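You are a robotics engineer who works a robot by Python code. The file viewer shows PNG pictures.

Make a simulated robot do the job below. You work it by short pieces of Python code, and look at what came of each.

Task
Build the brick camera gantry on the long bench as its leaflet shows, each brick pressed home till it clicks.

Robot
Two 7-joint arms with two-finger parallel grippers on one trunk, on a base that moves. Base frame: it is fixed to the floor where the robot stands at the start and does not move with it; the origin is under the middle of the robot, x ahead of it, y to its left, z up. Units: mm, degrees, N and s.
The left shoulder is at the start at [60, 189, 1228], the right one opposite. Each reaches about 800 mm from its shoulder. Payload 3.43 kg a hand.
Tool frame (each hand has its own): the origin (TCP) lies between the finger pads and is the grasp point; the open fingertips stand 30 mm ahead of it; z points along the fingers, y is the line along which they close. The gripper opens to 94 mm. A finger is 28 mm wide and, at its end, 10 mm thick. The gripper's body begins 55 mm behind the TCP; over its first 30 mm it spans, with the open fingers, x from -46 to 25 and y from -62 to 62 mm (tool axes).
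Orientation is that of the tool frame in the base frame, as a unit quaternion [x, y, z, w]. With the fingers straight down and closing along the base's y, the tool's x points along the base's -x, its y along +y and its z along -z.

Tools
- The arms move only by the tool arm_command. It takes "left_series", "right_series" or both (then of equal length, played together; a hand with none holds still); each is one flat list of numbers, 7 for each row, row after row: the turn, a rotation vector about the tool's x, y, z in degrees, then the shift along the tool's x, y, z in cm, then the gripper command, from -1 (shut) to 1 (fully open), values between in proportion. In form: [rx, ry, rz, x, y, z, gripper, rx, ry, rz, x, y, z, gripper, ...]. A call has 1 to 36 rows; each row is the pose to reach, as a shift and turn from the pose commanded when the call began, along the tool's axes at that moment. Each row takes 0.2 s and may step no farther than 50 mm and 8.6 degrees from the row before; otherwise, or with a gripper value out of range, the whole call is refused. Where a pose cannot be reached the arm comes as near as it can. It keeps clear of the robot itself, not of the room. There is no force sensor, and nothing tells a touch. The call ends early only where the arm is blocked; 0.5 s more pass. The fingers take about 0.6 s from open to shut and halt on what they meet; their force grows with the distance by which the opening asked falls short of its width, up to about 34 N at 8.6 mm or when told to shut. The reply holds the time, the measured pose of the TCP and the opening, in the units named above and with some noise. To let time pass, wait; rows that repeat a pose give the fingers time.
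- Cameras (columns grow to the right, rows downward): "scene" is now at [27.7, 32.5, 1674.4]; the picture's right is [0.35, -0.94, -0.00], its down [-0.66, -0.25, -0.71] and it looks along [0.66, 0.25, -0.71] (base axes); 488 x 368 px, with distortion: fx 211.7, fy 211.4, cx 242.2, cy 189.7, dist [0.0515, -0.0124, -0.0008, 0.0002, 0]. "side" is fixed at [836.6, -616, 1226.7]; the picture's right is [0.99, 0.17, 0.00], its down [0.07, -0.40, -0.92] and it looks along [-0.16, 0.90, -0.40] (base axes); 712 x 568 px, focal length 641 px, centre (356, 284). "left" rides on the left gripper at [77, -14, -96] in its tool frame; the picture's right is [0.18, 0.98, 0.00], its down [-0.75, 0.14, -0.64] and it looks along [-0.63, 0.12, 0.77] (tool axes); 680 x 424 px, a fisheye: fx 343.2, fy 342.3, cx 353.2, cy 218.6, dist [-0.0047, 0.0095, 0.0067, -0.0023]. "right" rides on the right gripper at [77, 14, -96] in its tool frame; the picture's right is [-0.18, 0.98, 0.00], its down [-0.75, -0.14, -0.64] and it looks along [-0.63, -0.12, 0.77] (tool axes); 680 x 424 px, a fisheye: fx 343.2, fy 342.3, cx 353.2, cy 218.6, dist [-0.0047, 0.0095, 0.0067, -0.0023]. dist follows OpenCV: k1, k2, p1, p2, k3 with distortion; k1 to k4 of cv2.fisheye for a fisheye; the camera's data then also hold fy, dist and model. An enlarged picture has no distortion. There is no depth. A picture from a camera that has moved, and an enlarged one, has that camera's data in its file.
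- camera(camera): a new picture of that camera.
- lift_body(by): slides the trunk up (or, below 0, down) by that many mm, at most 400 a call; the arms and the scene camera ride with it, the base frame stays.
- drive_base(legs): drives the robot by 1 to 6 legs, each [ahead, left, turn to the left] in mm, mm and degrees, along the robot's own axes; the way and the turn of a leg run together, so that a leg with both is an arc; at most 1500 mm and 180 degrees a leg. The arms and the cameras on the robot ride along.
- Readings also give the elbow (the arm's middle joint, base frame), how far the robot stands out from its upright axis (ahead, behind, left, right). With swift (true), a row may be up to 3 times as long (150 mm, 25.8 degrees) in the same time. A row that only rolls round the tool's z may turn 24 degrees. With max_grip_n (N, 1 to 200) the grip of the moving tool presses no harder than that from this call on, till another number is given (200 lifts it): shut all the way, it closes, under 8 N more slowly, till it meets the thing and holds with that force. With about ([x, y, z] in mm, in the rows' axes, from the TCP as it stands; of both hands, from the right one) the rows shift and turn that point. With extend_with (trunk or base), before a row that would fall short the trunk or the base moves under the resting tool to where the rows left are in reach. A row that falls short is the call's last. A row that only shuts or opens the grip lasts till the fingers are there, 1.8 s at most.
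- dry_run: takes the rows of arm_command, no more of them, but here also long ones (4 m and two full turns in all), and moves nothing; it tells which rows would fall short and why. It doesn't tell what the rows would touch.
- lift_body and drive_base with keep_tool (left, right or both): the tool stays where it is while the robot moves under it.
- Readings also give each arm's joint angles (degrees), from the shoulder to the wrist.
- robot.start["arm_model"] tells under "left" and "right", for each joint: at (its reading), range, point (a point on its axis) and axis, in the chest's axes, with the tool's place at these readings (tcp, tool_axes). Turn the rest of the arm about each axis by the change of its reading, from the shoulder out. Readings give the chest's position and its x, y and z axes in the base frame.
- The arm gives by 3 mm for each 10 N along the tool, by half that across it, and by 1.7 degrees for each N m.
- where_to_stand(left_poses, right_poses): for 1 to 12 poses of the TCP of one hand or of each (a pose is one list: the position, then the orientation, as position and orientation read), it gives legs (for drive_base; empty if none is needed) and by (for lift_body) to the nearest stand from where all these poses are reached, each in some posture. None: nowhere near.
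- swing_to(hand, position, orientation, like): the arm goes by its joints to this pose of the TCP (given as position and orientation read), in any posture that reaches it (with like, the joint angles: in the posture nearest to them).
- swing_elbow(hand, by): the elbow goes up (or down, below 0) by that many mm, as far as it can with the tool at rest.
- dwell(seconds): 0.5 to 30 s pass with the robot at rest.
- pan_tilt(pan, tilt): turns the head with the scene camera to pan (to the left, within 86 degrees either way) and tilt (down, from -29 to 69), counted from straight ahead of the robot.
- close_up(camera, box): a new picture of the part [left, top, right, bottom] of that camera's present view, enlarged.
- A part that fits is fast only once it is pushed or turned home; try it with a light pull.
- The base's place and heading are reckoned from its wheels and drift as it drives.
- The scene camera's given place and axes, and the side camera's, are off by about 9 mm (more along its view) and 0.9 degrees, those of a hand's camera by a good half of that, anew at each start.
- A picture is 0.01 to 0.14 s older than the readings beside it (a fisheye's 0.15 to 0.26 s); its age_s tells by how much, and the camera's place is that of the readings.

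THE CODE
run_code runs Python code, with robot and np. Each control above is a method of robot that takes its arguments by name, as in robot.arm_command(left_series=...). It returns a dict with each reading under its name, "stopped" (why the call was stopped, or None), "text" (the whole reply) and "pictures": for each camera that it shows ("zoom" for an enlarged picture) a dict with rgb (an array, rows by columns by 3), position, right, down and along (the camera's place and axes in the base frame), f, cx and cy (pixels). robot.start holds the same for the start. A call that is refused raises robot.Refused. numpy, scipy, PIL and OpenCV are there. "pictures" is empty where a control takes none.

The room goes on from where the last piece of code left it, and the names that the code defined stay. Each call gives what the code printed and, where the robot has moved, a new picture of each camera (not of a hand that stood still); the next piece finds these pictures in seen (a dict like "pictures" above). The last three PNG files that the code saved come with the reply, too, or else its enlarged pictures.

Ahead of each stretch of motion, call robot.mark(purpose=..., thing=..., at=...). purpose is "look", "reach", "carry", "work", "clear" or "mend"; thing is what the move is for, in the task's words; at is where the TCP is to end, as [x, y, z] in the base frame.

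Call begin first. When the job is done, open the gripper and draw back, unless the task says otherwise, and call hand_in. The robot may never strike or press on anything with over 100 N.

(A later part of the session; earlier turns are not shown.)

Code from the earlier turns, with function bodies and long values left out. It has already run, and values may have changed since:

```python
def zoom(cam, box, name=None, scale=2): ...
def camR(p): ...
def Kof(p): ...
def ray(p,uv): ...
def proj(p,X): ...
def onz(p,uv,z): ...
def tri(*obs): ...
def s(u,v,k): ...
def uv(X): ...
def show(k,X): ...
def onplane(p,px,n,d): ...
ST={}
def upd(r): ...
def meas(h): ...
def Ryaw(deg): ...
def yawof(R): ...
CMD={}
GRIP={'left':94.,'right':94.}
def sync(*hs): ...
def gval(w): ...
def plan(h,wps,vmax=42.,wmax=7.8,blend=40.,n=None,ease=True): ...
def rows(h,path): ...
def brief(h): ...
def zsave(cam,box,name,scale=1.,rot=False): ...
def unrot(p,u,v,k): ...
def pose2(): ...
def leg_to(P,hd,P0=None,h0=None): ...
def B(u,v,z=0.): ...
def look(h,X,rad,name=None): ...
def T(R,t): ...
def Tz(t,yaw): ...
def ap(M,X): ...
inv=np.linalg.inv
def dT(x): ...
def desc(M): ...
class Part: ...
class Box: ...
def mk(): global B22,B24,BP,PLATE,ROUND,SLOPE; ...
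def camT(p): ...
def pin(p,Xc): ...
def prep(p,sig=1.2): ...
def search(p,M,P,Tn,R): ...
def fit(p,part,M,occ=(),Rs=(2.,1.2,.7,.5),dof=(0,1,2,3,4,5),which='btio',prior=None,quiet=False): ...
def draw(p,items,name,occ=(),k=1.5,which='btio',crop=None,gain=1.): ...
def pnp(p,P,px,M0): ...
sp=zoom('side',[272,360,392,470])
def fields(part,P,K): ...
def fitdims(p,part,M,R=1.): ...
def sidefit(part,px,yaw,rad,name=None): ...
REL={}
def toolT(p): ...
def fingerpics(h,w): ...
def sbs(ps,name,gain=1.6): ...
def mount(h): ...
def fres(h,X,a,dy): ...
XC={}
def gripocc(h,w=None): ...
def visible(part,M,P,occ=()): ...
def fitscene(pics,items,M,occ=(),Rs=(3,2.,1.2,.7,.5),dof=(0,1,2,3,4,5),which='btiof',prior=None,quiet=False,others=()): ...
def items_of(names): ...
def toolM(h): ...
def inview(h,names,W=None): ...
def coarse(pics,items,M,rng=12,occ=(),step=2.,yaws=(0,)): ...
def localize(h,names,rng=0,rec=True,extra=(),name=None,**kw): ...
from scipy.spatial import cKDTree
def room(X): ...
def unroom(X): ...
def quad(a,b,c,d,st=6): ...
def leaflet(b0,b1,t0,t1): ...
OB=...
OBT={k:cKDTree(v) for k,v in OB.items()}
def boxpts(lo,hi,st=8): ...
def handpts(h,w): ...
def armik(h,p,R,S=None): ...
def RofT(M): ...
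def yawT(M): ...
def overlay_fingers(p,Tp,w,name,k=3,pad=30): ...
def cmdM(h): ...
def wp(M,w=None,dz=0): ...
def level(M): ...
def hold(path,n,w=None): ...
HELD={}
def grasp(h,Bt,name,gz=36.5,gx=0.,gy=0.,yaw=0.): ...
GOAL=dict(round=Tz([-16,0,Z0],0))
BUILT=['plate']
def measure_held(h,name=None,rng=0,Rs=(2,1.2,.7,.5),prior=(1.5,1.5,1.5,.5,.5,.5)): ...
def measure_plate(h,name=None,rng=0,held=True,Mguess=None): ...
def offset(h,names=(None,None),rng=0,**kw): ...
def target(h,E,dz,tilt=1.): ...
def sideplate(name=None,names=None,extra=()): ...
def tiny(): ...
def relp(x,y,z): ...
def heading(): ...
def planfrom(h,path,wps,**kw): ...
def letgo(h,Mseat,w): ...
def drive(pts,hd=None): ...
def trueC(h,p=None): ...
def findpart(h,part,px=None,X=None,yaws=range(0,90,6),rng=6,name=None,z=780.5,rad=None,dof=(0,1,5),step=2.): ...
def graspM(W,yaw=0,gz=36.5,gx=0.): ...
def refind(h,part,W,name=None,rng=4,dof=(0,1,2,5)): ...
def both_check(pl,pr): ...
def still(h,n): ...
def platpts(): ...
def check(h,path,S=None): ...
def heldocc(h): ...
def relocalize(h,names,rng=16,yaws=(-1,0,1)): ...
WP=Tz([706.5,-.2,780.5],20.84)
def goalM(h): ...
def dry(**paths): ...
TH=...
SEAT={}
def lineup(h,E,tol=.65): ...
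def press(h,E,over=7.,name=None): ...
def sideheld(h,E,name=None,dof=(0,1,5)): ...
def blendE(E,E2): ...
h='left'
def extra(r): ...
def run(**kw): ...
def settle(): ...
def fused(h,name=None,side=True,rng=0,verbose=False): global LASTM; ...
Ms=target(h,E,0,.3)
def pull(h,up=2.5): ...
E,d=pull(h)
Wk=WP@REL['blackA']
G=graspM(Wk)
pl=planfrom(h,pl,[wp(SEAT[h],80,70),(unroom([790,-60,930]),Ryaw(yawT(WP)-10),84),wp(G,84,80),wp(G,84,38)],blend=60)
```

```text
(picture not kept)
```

```python
def handpts(h,w):
    sg=1 if h=='right' else -1;w=w/2
    t=np.linspace(0,2*np.pi,20,endpoint=False);cyl=np.array([(41*np.cos(a),41*np.sin(a),z) for a in t for z in np.arange(-245,-115,12)])
    return np.vstack([boxpts([-14,w,-55],[14,w+18,8]),boxpts([-14,-w-18,-55],[14,-w,8]),boxpts([-14,w,8],[14,w+11,30]),boxpts([-14,-w-11,8],[14,-w,30]),boxpts([-26,-62,-120],[26,62,-55],12),boxpts([-47,-22,-115],[-26,22,-60],10),boxpts([60,sg*14-16,-115],[95,sg*14+16,-80]),cyl])
a=check(h,pl);assert a>15
robot.mark(purpose='clear',thing='black 2x4 brick',at=list(wp(SEAT[h],80,70)[0]))
robot.mark(purpose='reach',thing='black 2x4 brick',at=list(G[:3,3]))
r=run(left=pl);settle()
Bt=refind(h,B24,Wk,'a.png',dof=(0,1,5))
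Mp,_=sideplate();PL=Tz(desc(inv(sp['M'])@Mp)[:3]*[1,1,0],desc(inv(sp['M'])@Mp)[5])
```

```text
left 21 rows; clearance {'gantry': 49, 'disc': 36, 'wall': 19, 'posts': 50} reach 536/594
left pos [789.4 383.4 855.4] yaw 38.90 w 83.9 | meas-cmd [ 1.62 -1.59  0.4 ] rot [-0.25 -0.33 -0.07] | q [-1.3, 85.6, 1.6, 71.7, 1.0, 20.6, 18.2] chest z 1315.4 t 73.6
left base [789.25 387.02 780.5    0.     0.    39.15] room [871.39  86.25 780.5 ] yaw 18.3 score 0.76
  in tool [-1.85  3.77 74.78 -0.44  0.21 -0.36]
  side: plate moved [-0.96 -1.7  -0.1   0.03 -0.02 -0.41] inl 0.90
at 74 s; pictures: scene, left, side, a.png
```

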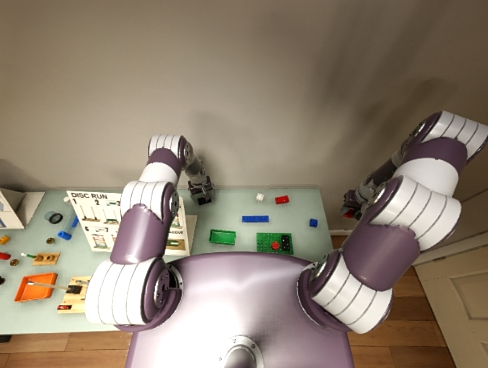

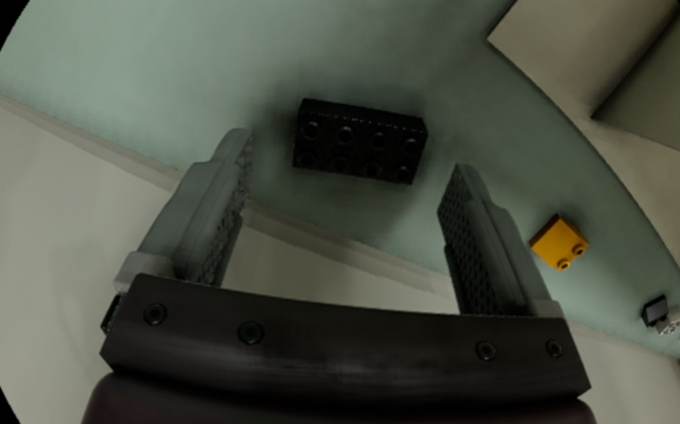

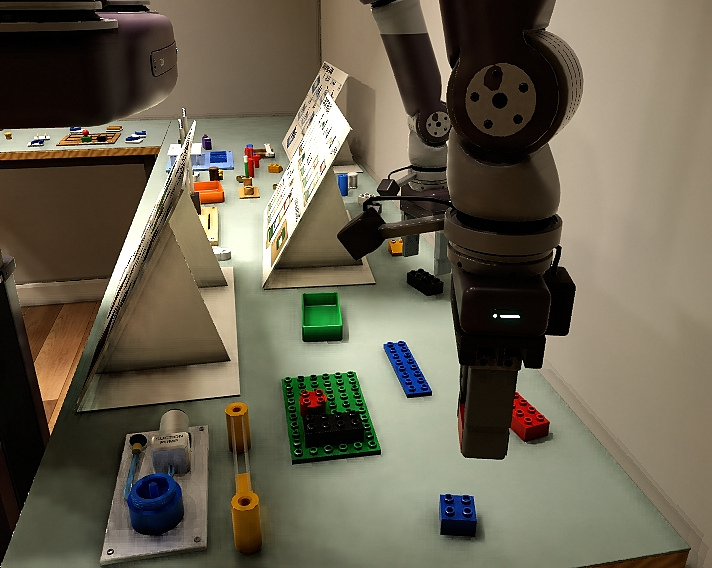

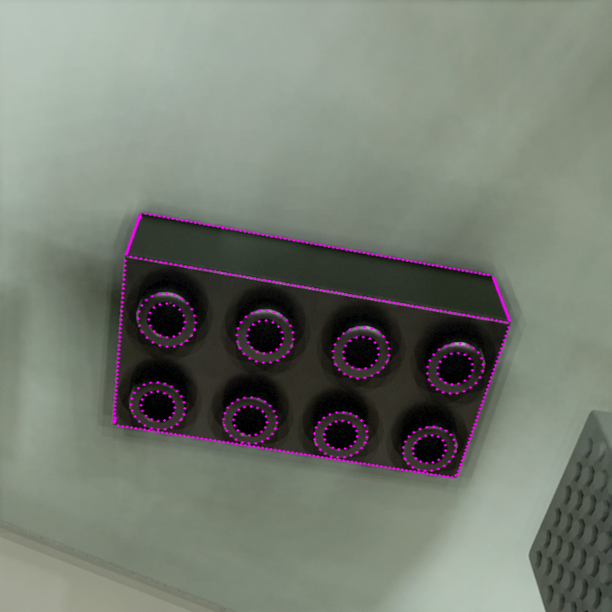

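```python
pL=robot.camera(camera='left')['pictures']['left'];Ct=toolM('left')@XC['left']
def onzT(h,p,px,z):
    C=toolM(h)@XC[h];d=C[:3,:3]@camR(p).T@ray(p,px);return C[:3,3]+d*(z-C[2,3])/d[2]
for px in[(100,141),(300,220),(430,272),(640,342)]: print('wall?',room(onzT('left',pL,px,780.5)))
zw=zoom('left',[240,180,460,300],'b.png',.9)
print('leaflet base',room(onzT('left',pL,(488,39),783)),room(onzT('left',pL,(592,118),783)),room(onzT('left',pL,(678,275),783)))
WoA,_,_=findpart('left',SLOPE,px=(566,248),yaws=range(80,105,4),rng=8)
Wbs,_,_=findpart('left',SLOPE,px=(657,308),yaws=range(40,120,5),rng=14,name='c.png')
ROOMP={'orangeA':(room(WoA[:3,3]),yawT(WoA)-yawT(WP)),'bslope':(room(Wbs[:3,3]),yawT(Wbs)-yawT(WP))}
grasp(h,Bt,'blackA',gz=37.);assert 59<ST['left_width']<66
Mt=goalM(h)
pl=plan(h,[wp(cmdM(h),None,45),(unroom([800,-40,915]),Ryaw(yawT(WP)-15)),wp(Mt,None,65),wp(Mt,None,10)],blend=50)
a=check(h,pl);c=both_check(pl,still('right',1));assert dry(left=pl) and a>15
robot.mark(purpose='carry',thing='black 2x4 brick',at=list(Mt[:3,3]))
r=run(left=pl);settle()
E=fused(h,'a.png',rng=4)
```

```text
wall? [947.43 -65.23 780.5 ]
wall? [943.6   82.64 780.5 ]
wall? [944.38 188.63 780.5 ]
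wall? [931.5  611.63 780.5 ]
leaflet base [791.49 114.59 783.  ] [785.96 199.2  783.  ] [819.35 476.43 783.  ]
left base [725.43 540.78 780.5    0.     0.   112.88] room [866.45 252.65 780.5 ] yaw 92.0 score 0.81
left base [646.58 761.66 780.5    0.     0.    99.77] room [871.34 487.13 780.5 ] yaw 78.9 score 0.20
left pos [788.  386.4 814.8] yaw 38.79 w 62.5 | meas-cmd [ 0.87 -2.55 -2.42] rot [-0.07 -0.15 -0.53] | q [-0.8, 93.9, 0.6, 63.0, 0.5, 22.2, 18.1] chest z 1315.4 t 75.9
  own chest plate 97
left 18 rows; clearance {'gantry': 44, 'disc': 14, 'wall': 19, 'posts': 93} reach 532/594
hand-hand 203
every row is in reach
Traceback (most recent call last):
  File "code53", line 14, in <module>
    a=check(h,pl);c=both_check(pl,still('right',1));assert dry(left=pl) and a>15
                                                           ^^^^^^^^^^^^^^^^^^^^^
AssertionError
at 76 s; pictures: scene, left, side, b.png, c.png
```

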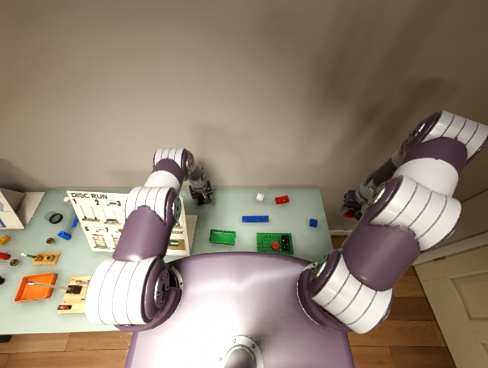

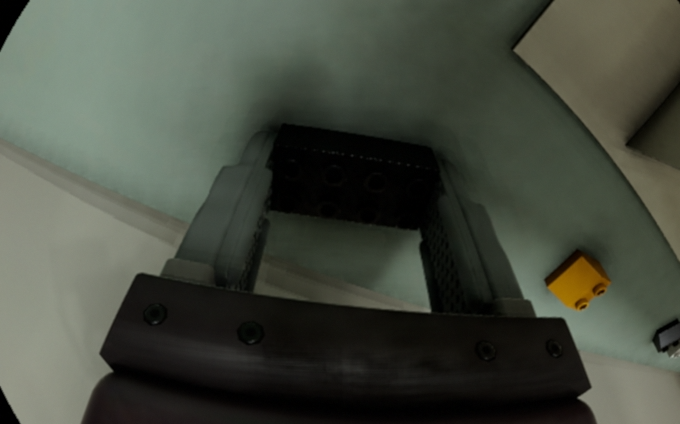

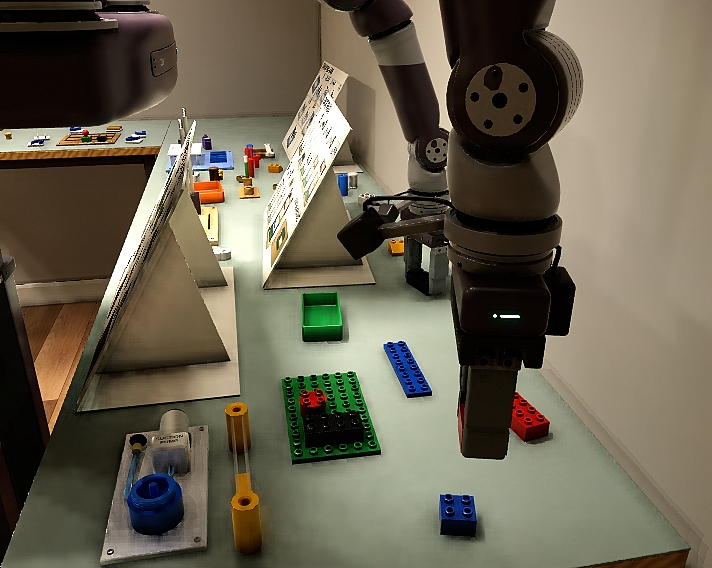

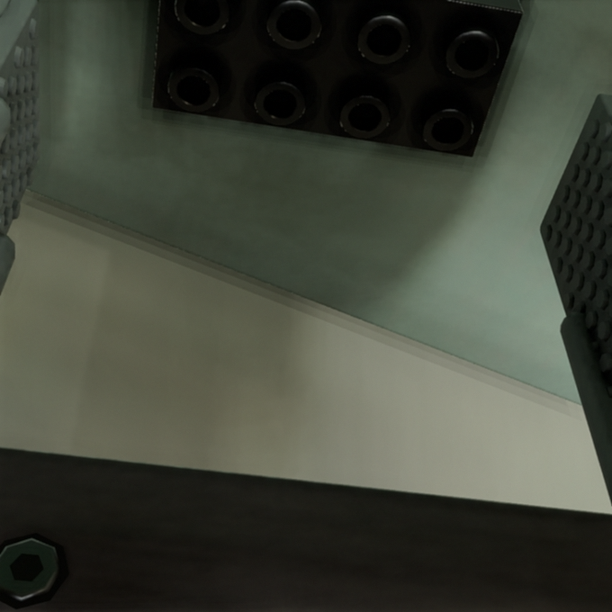

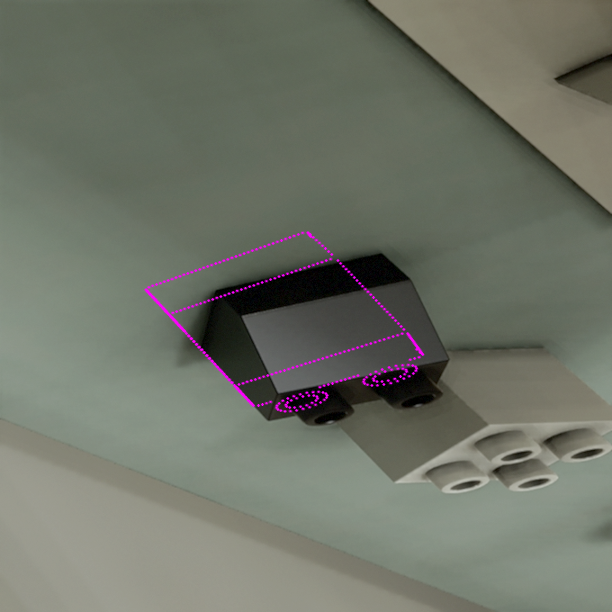

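```python
def armik(h,p,R,S=None):
    if S is None:
        Cp=np.array(ST['chest position']);A=np.array(ST['chest axes']);S=Cp+57.8*A[0]+(188.3 if h=='left' else -189.3)*A[1]
    Wr=p-205*R.as_matrix()[:,2];d=Wr-S;r=np.hypot(d[0],d[1]);e=np.r_[d[:2]/r,0]
    for el in range(44,91,2):
        E=Wr+272.8*(-e*np.cos(np.radians(el))+np.array([0,0,np.sin(np.radians(el))]))
        if np.linalg.norm(E-S)<=320: return S,E,Wr,np.linalg.norm(d)
    return S,S+(Wr-S)*.54,Wr,np.linalg.norm(d)
OB['disc']=leaflet((600,128,781),(628,555,781),(752,113,1052),(780,540,1052));OBT['disc']=cKDTree(OB['disc'])
OB['wall']=quad((942,-600,781),(942,1300,781),(942,1300,1700),(942,-600,1700),10);OBT['wall']=cKDTree(OB['wall'])
measure_held(h,None,rng=2,prior=(.5,1.5,.3,.5,.3,.5))
Mt=goalM(h)
pl=plan(h,[(CMD[h][0]+unroom([-5,-12,45])-unroom([0,0,0]),),(unroom([800,-40,915]),Ryaw(yawT(WP)-15)),wp(Mt,None,65),wp(Mt,None,10)],blend=50)
a=check(h,pl);assert dry(left=pl) and a>15
robot.mark(purpose='carry',thing='black 2x4 brick',at=list(Mt[:3,3]))
r=run(left=pl);settle()
E=fused(h,'a.png',rng=4)
```

```text
fit n 633 of 710 med 0.066 inl 0.88 sd [0.1  0.09 0.14 0.27 0.17 0.18]
  held blackA in tool [ 0.76 -0.09 34.79 -0.25  0.68 -0.33]
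  own chest plate 97
left 19 rows; clearance {'gantry': 69, 'disc': 29, 'wall': 22, 'posts': 91} reach 532/594
every row is in reach
left pos [689.9  40.6 831.4] yaw -70.21 w 62.1 | meas-cmd [ 0.11 -2.   -0.2 ] rot [-0.13 -0.19 -0.31] | q [-51.6, 79.8, 12.3, 82.1, -0.2, 5.4, -39.3] chest z 1316.3 t 80.0
  hand [ 3.72 -1.89 10.88  0.78 -0.06  0.06] side [ 3.02 -1.74 10.61  0.42 -0.33 -0.03] inl 0.90 inl 0.90
  FUSED [ 3.69 -1.89 11.01  0.52 -0.23 -0.04] | in tool [ 0.86 -0.05 34.65 -0.38 -0.04 -0.44]
at 81 s; pictures: scene, left, side, a.png
```

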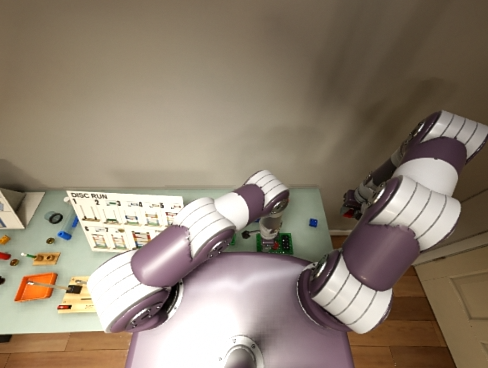

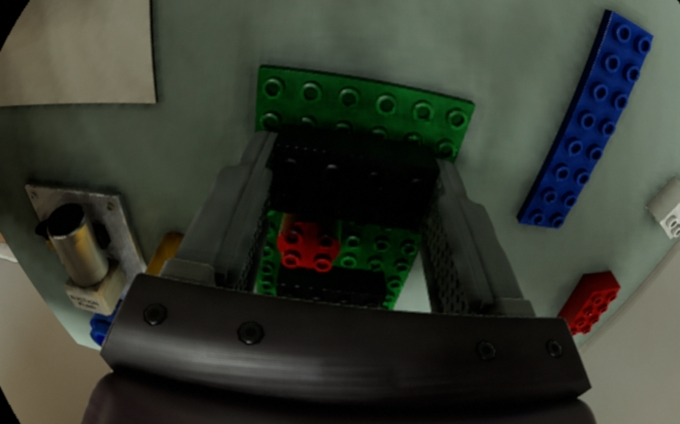

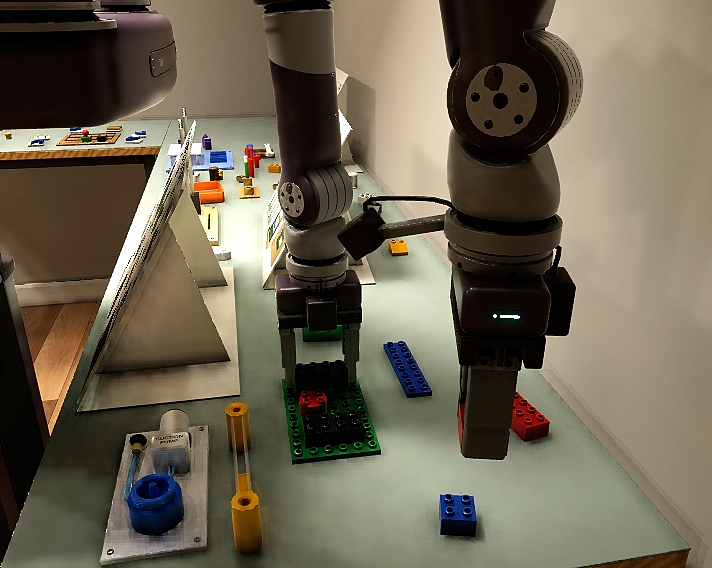

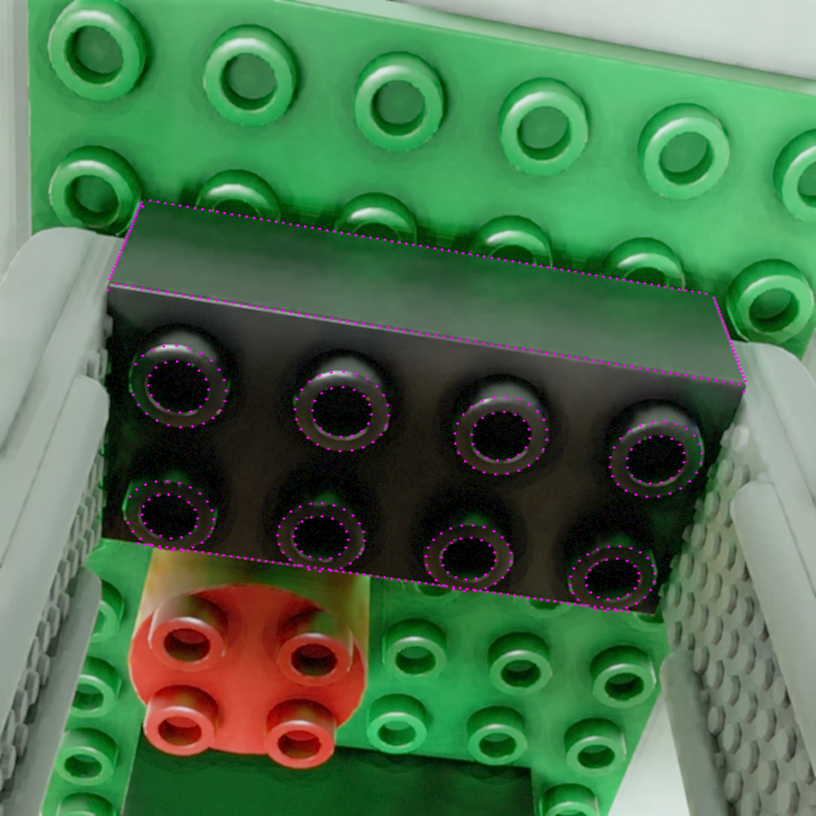

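```python
def lineup(h,E,tol=.9,**kw):
    for i in range(3):
        d=desc(E)
        if np.hypot(d[0],d[1])<tol and abs(d[5])<1. and d[2]<8: return E
        run(**{h:plan(h,[wp(target(h,E,5.8,.5))],n=3 if d[2]>8 else 2)},quiet=True);settle();E=fused(h,**kw)
    raise RuntimeError('not lined up')
def press(h,E,over=7.5,name=None,**kw):
    robot.mark(purpose='work',thing=TH[HELD[h][0]],at=list(goalM(h)[:3,3]))
    Ms=target(h,E,0,.4);SEAT[h]=Ms;R=RofT(Ms)
    pl=[wp(Ms,GRIP[h],z) for z in [4.8,2.8,0]+list(np.linspace(0,-over,int(np.ceil(over/3.8))+1)[1:])]
    assert dry(**{h:pl});r=run(**{h:pl});settle()
    return fused(h,name,**kw)
def seated(E): d=desc(E);return abs(d[2])<.5 and np.hypot(d[0],d[1])<.8 and max(abs(d[3]),abs(d[4]))<1.
E=lineup(h,E);E=press(h,E,name='a.png')
if seated(E): E,d=pull(h)
```

```text
hand [-0.39  1.5   5.55  0.75 -0.08  0.05] side [-1.08  1.49  5.11  0.36 -0.33  0.02] inl 0.92 inl 0.90
  FUSED [-0.37  1.43  5.56  0.48 -0.24 -0.07] | in tool [ 0.89 -0.04 34.51 -0.38 -0.21 -0.45]
  hand [ 0.24  0.01  5.62  0.26 -0.04  0.08] side [-0.36 -0.04  5.26 -0.13 -0.29 -0.09] inl 0.92 inl 0.90
  FUSED [ 0.25 -0.1   5.65 -0.06 -0.19 -0.1 ] | in tool [ 0.88 -0.02 34.51 -0.42 -0.24 -0.47]
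every row is in reach
left pos [690.7  45.2 821.4] yaw -70.21 w 62.1 | meas-cmd [ 1.33 -0.89  7.92] rot [-0.4  -0.36 -0.5 ] | q [-50.5, 82.2, 12.0, 79.7, 3.2, 6.1, -43.7] chest z 1315.9 t 84.3
  hand [ 0.25  0.03 -0.03 -0.01 -0.29  0.02] side [-0.06 -0.03 -0.06 -0.08 -0.36  0.16] inl 0.92 inl 0.94
  FUSED [ 0.21 -0.01  0.07 -0.   -0.34  0.03] | in tool [ 0.73 -0.14 34.57 -0.07 -0.46 -0.28]
  side: plate moved [-0.23 -1.12 -0.36  0.05 -0.02 -0.53] inl 0.83
  hand [-2.76  0.46  2.02 -1.16 -1.03 -0.85] side [-2.67  0.26  2.49 -0.13 -0.99 -0.41] inl 0.71 inl 0.90
  FUSED [-2.9   0.46  2.27 -0.41 -1.06 -0.53] | in tool [ 0.74 -0.13 34.57 -0.11 -0.43 -0.31]
  side: plate moved [-1.64  0.31  0.66  0.18  0.17 -0.57] inl 0.81
  hand rose 0.5, plate rose [-1.42  1.42  1.03  0.14  0.19 -0.04]
at 86 s; pictures: scene, left, side, a.png
```

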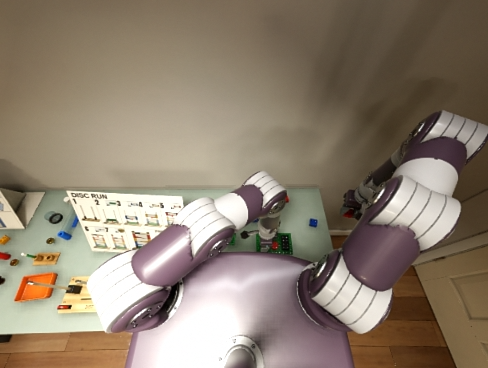

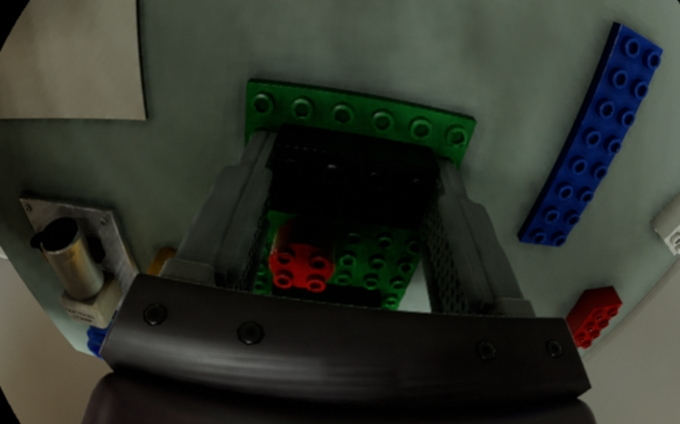

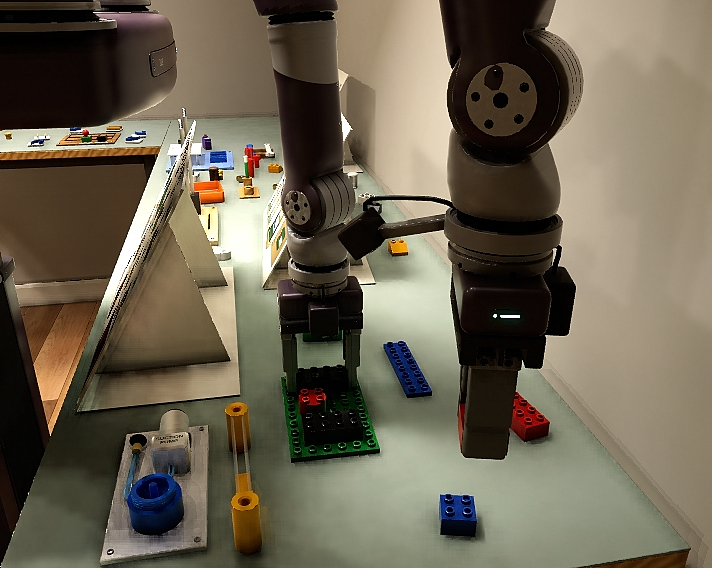

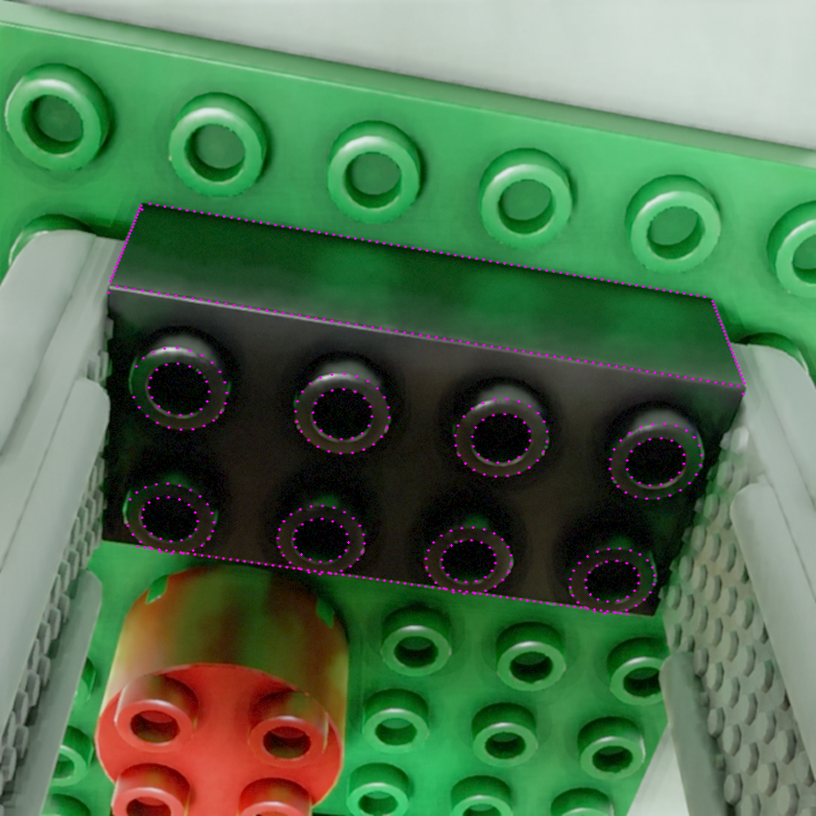

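```python
Mb,p=measure_held(h,None)
M,pics=measure_plate(h,'a.png',Mguess=Mb@inv(GOAL['blackA']))
print(desc(inv(GOAL['blackA'])@inv(M)@Mb))
E2=sideheld(h,np.eye(4),'b.png',dof=(0,1,2,5))
```

```text
fit n 631 of 706 med 0.062 inl 0.89 sd [0.09 0.1  0.14 0.26 0.17 0.17]
  held blackA in tool [ 0.74 -0.12 34.56 -0.14 -0.44 -0.31]
  fit n 1353 of 1384 med 0.067 inl 0.94 sd [0.05 0.06 0.08 0.09 0.12 0.05]
  plate in base [704.31   2.45 781.35  -0.27   0.3   20.03]
[ 0.3   0.08 -0.08  0.09 -0.27  0.07]
  side: plate moved [-1.64  0.31  0.66  0.18  0.17 -0.57] inl 0.81
  fit n 1954 of 2003 med 0.072 inl 0.88 sd [0.03 0.05 0.05]
  fit n 432 of 501 med 0.088 inl 0.86 sd [1.51 0.18 0.95 0.15]
  side OFFSET [-4.11  0.46 -2.57  0.    0.   -0.05]
at 86 s; pictures: a.png, b.png
```

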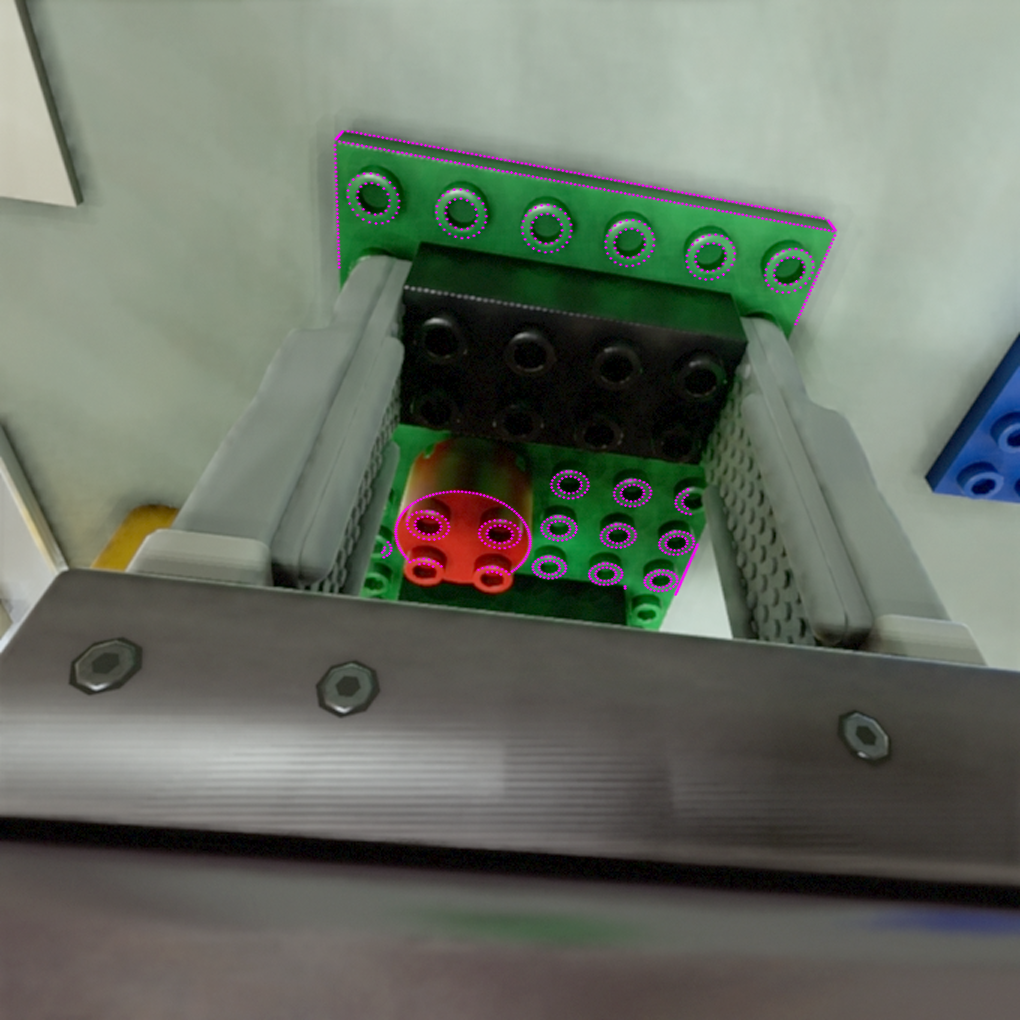

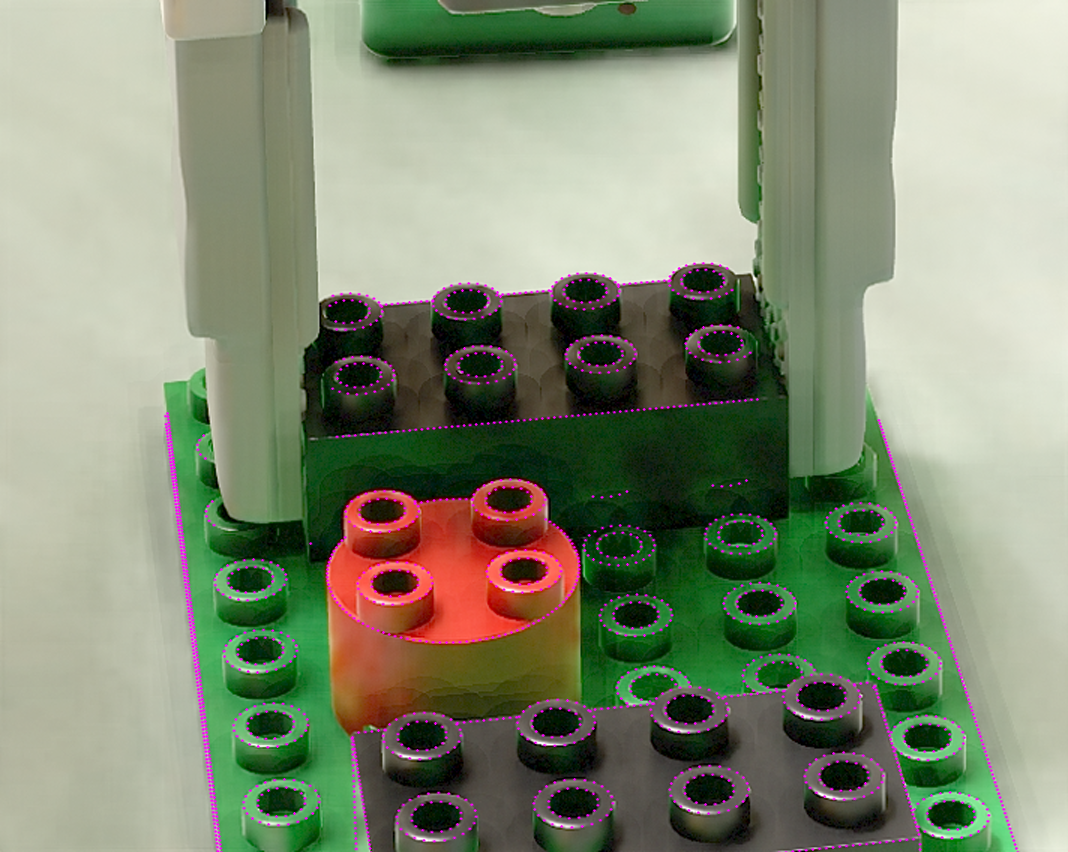

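```python
def measure_plate(h,name=None,rng=0,held=True,Mguess=None):
    p0=robot.camera(camera=h)['pictures'][h];M0=inv(toolM(h)@XC[h])@WP@PL if Mguess is None else Mguess
    oc=gripocc(h,ST[h+'_width']+2)+(heldocc(h) if held else [])
    pics=[look(h,ap(camT(p0)@M0,c),r_) for c,r_ in(((0,40,15),58),((0,-40,15),58),((0,0,15),105))]
    its=items_of(BUILT);best=None
    G=[M0]+([inv(XC[h])@HELD[h][1]@inv(GOAL[HELD[h][0]]@LASTE[h])] if held and HELD.get(h) and LASTE.get(h) is not None else [])
    for k,Mi in enumerate(G[::-1]+[None]):
        if Mi is None or rng: Mi=coarse(pics[2:],its,M0 if Mi is None else Mi,max(rng,5),oc,step=1.5)
        M,m=fitscene(pics,its,Mi,oc,Rs=(3,2,1.2,.8,.5))
        if best is None or m['score']>best[0]['score']: best=(m,M)
        if m['inl']>.82: break
    m,M=best;global PINL;PINL=m['inl'];print('  plate in base',desc(toolM(h)@XC[h]@M))
    if name: draw(pics[2],[(a,M@b) for a,b in its],name,oc,gain=1.6,k=1.3)
    return M,pics
LASTE={}
_fused=fused
def fused(h,name=None,expect=None,**kw):
    LASTE[h]=None if expect is None else Tz([0,0,expect],0)
    E=_fused(h,name,**kw);print('   plate inl %.2f'%PINL);return E
def lineup(h,E,tol=.9,**kw):
    for i in range(3):
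        d=desc(E)
        if np.hypot(d[0],d[1])<tol and abs(d[5])<1. and d[2]<8: return E
        run(**{h:plan(h,[wp(target(h,E,5.8,.5))],n=3 if d[2]>8 else 2)},quiet=True);settle();E=fused(h,expect=5.8,**kw)
    raise RuntimeError('not lined up')
def press(h,E,over=7.5,name=None,**kw):
    robot.mark(purpose='work',thing=TH[HELD[h][0]],at=list(goalM(h)[:3,3]))
    Ms=target(h,E,0,.4);SEAT[h]=Ms
    pl=[wp(Ms,GRIP[h],z) for z in [4.8,2.8,0]+list(np.linspace(0,-over,int(np.ceil(over/3.8))+1)[1:])]
    assert dry(**{h:pl});r=run(**{h:pl});settle()
    return fused(h,name,expect=0,**kw)
def pull(h,up=3.,**kw):
    M0,_=sideplate()
    run(**{h:plan(h,[wp(SEAT[h],None,up)],n=2,ease=False)},quiet=True);settle()
    E=fused(h,expect=0,**kw);M1,_=sideplate();d=desc(inv(M0)@M1);print('  plate rose',d);return E,d
def sideplate(name=None,names=None,extra=()):
    p=zoom('side',[262,315,412,475]);its=items_of(names or BUILT);oc=list(extra)
    M,m=fitscene([p],its,sp['M']@PL,oc,Rs=(3,2,1.2,.8,.5),quiet=True);print('  side: plate moved',desc(inv(sp['M'])@M),'inl %.2f'%m['inl'])
    if name: draw(p,[(a,M@b) for a,b in its],name,oc,k=1.3,gain=1.4)
    return M,p
def updPL(name=None):
    global PL;Mp,_=sideplate(name);d=desc(inv(sp['M'])@Mp);PL=Tz(d[:3]*[1,1,0],d[5])
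updPL()
Ms=SEAT['left'];pl=letgo('left',Ms,76);tp=relp(345,230,1140)
pl=planfrom('left',pl,[wp(Ms,78,90),(unroom([690,-20,1110]),Ryaw(heading()-30),70),(tp,Ryaw(heading()),56)],blend=70)
Mt=goalM('right')
pr=still('right',8)+plan('right',[wp(Mt,None,75),wp(Mt,None,10)],blend=60)
a=check('left',pl);b=check('right',pr);c=both_check(pl,pr);assert dry(left=pl,right=pr) and min(a,b,c)>20
robot.mark(purpose='carry',thing='red 2x2 brick',at=list(Mt[:3,3]))
r=run(left=pl,right=pr);settle()
h='right';updPL();E=fused(h,'a.png',rng=4)
```

```text
side: plate moved [-1.61  0.41  0.63  0.2   0.17 -0.58] inl 0.78
  own chest plate 75
left 18 rows; clearance {'gantry': 64, 'disc': 55, 'posts': 88} reach 474/594
  own chest plate 99
right 20 rows; clearance {'gantry': 68} reach 412/594
hand-hand 218
every row is in reach
left pos [ 619.9  372.9 1137.7] yaw 20.98 w 55.7 | meas-cmd [ 2.53 -0.48 -2.3 ] rot [-0.32 -0.18 -0.12] | q [7.8, 18.8, 12.4, 128.6, 0.7, 20.1, -8.6] chest z 1315.4 t 91.5
right pos [703.9  52.2 849.3] yaw 20.15 w 31.0 | meas-cmd [ 1.89  2.52 -0.94] rot [ 0.06 -0.34 -0.37] | q [-19.0, 66.3, 31.2, 96.8, 0.7, -14.6, 19.2] chest z 1315.4 t 91.5
  side: plate moved [ 2.95  1.41 -0.39  0.08  0.   -1.93] inl 0.86
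  hand [-3.4  -0.72  9.7  -0.13 -0.62  1.21] side [-3.69 -0.6   9.88 -0.07 -0.47  1.15] inl 1.00 inl 0.89
  FUSED [-3.63 -0.67  9.9  -0.09 -0.51  1.2 ] | in tool [-1.26  0.   34.03  0.23  0.02  0.13]
   plate inl 0.91
at 92 s; pictures: scene, right, left, side, a.png
```

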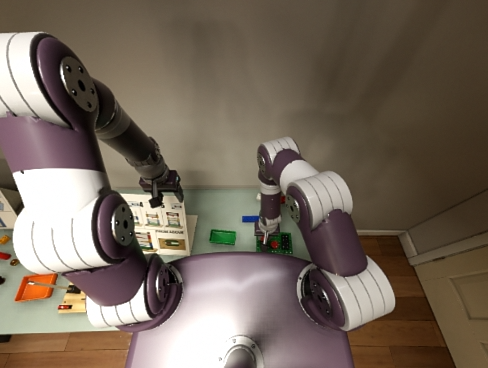

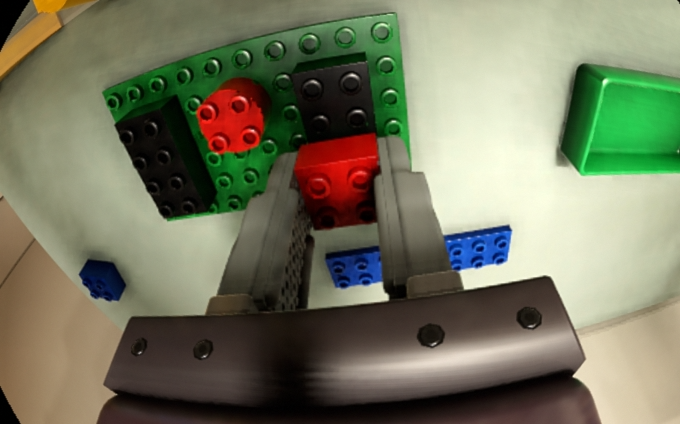

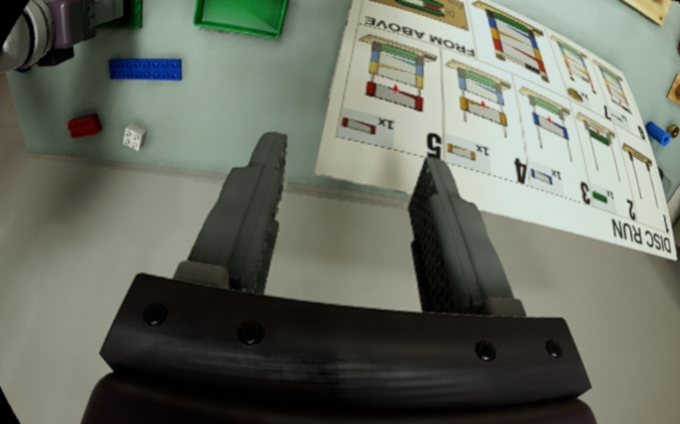

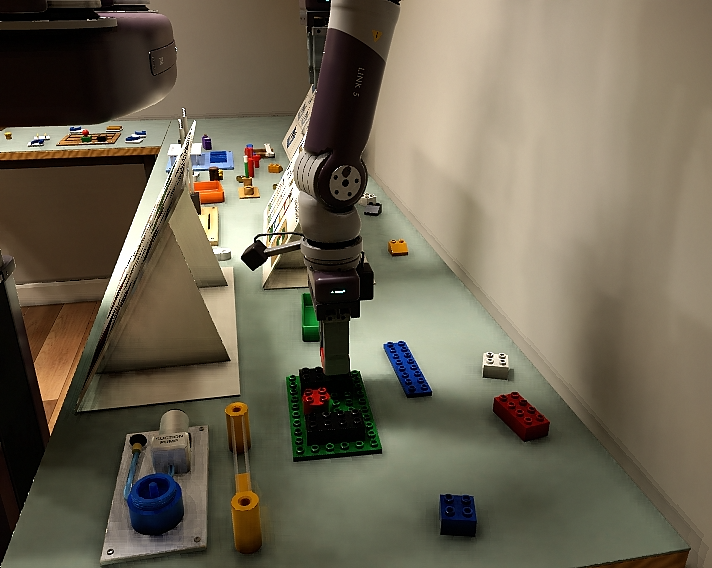

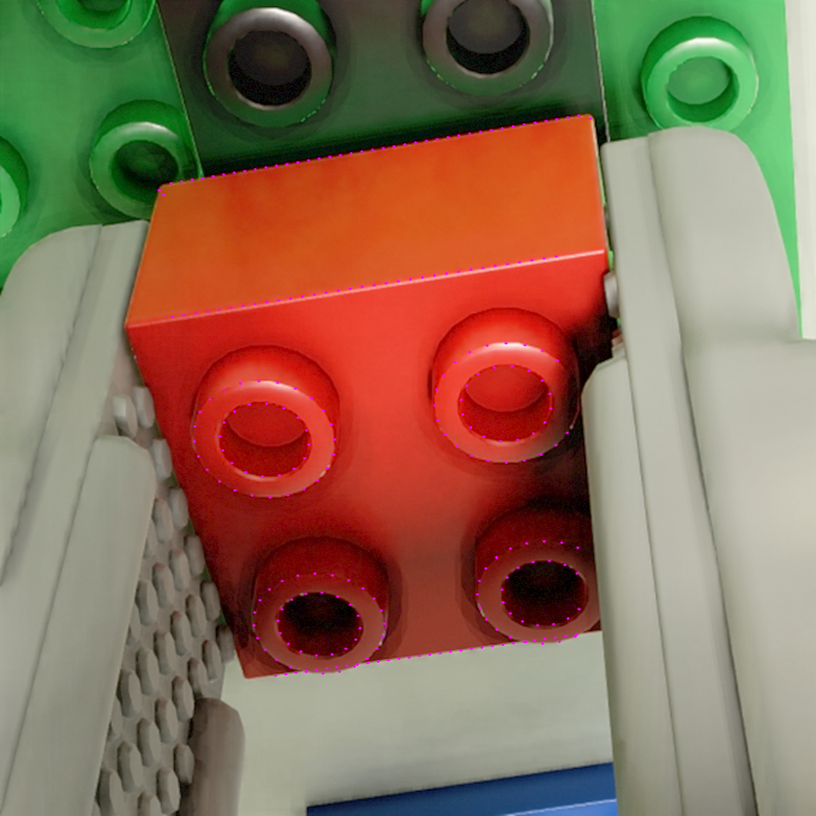

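```python
E=lineup(h,E);E=press(h,E,name='a.png')
if seated(E): E,d=pull(h)
```

```text
hand [-0.25 -0.3   6.1  -0.24 -0.5   0.3 ] side [-0.56 -0.22  6.19 -0.21 -0.5   0.34] inl 1.00 inl 0.89
  FUSED [-0.52 -0.21  6.33 -0.14 -0.42  0.35] | in tool [-1.24  0.   34.    0.23  0.03  0.14]
   plate inl 0.89
every row is in reach
right pos [707.5  53.9 840. ] yaw 18.89 w 31.0 | meas-cmd [1.72 2.01 7.73] rot [-0.19 -0.35 -0.08] | q [-18.7, 68.8, 30.3, 93.9, 0.3, -12.8, 20.5] chest z 1316.7 t 94.8
  hand [ 0.5  -0.16 -0.59 -0.19 -0.21 -0.15] side failed inl 0.89
  FUSED [ 0.5  -0.16 -0.59 -0.19 -0.21 -0.15] | in tool [-1.33 -0.02 34.05  0.2   0.02  0.11]
   plate inl 0.89
at 95 s; pictures: scene, right, side, a.png
```

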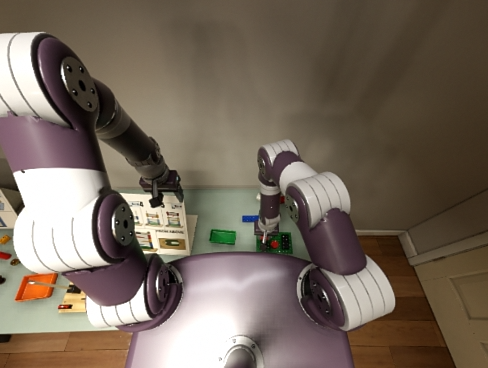

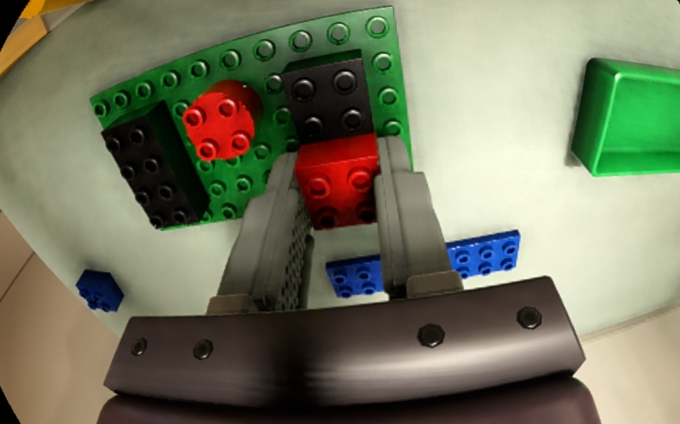

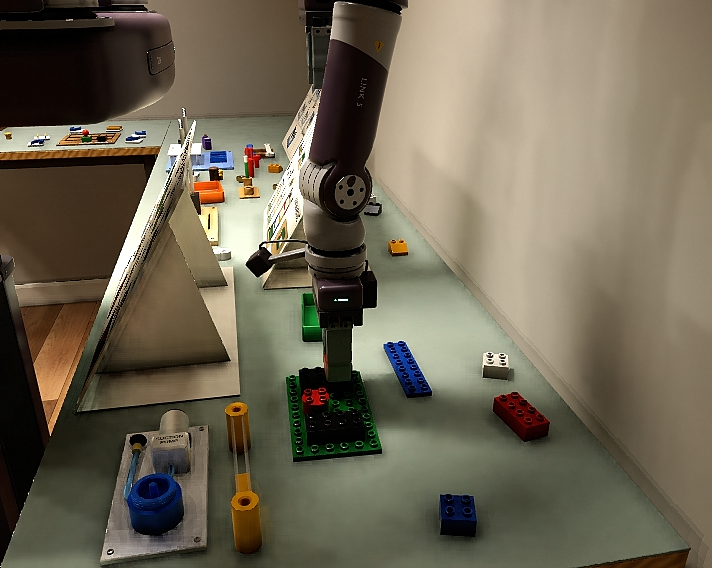

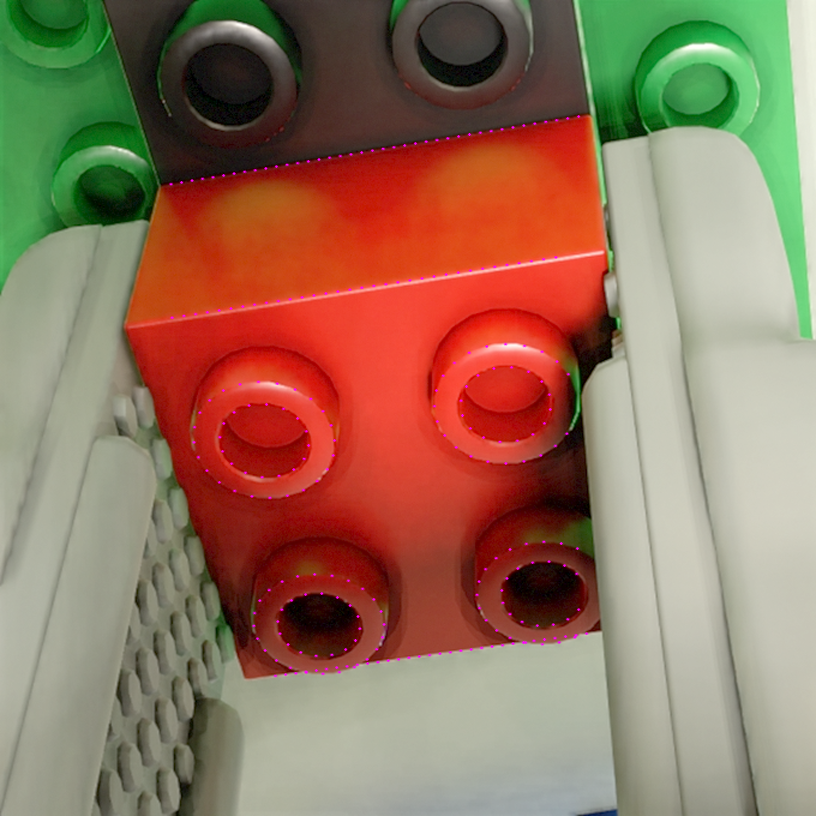

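```python
def seated(E): d=desc(E);return -.9<d[2]<.45 and np.hypot(d[0],d[1])<.9 and max(abs(d[3]),abs(d[4]))<1.
E,d=pull(h,side=False);assert seated(E) and d[2]>.6
def letgo(h,Mseat,w,dz=0.2):
    n=HELD[h][0];HELD[h]=None;BUILT.append(n);REL[n]=GOAL[n].copy()
    p,R,_=wp(Mseat,None,dz);return [(p,R,GRIP[h]),(p,R,w)]
Ms=SEAT[h];pl=letgo(h,Ms,46)
Wb=WP@REL['blue'];G=graspM(Wb)
pl=planfrom(h,pl,[wp(Ms,48,55),wp(G,52,85),wp(G,52,38)],blend=40)
a=check(h,pl);assert dry(right=pl) and a>20
robot.mark(purpose='reach',thing='blue 2x2 brick',at=list(G[:3,3]))
r=run(right=pl);settle()
Bt=refind(h,B22,Wb,'a.png');updPL()
```

```text
side: plate moved [ 2.68  1.21 -0.44  0.06  0.01 -1.89] inl 0.84
  hand [ 0.39 -0.13 -0.45 -0.13 -0.15 -0.11] inl 0.89
  FUSED [ 0.39 -0.13 -0.45 -0.13 -0.15 -0.11] | in tool [-1.34 -0.02 34.06  0.21  0.02  0.12]
   plate inl 0.91
  side: plate moved [ 2.81  1.03  2.71  0.13 -0.03 -1.88] inl 0.84
  plate rose [ 0.14 -0.17  3.15  0.07 -0.05  0.02]
right 12 rows; clearance {'gantry': 74, 'posts': 117} reach 445/594
every row is in reach
right pos [ 864.1 -143.4  854.3] yaw 5.96 w 51.8 | meas-cmd [ 1.27  1.67 -0.7 ] rot [-0.1  -0.35 -0.3 ] | q [24.8, 72.8, 17.6, 85.8, 0.2, 3.5, -10.0] chest z 1316.5 t 100.5
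right base [ 862.57 -142.93  778.72   -0.      0.      6.24] room [ 751.38 -435.12  778.72] yaw -14.6 score 0.97
  in tool [ 1.92  0.8  75.57 -0.13  0.34 -0.28]
  side: plate moved [ 2.58  0.86 -0.19  0.05 -0.02 -1.93] inl 0.87
at 101 s; pictures: scene, right, side, a.png
```

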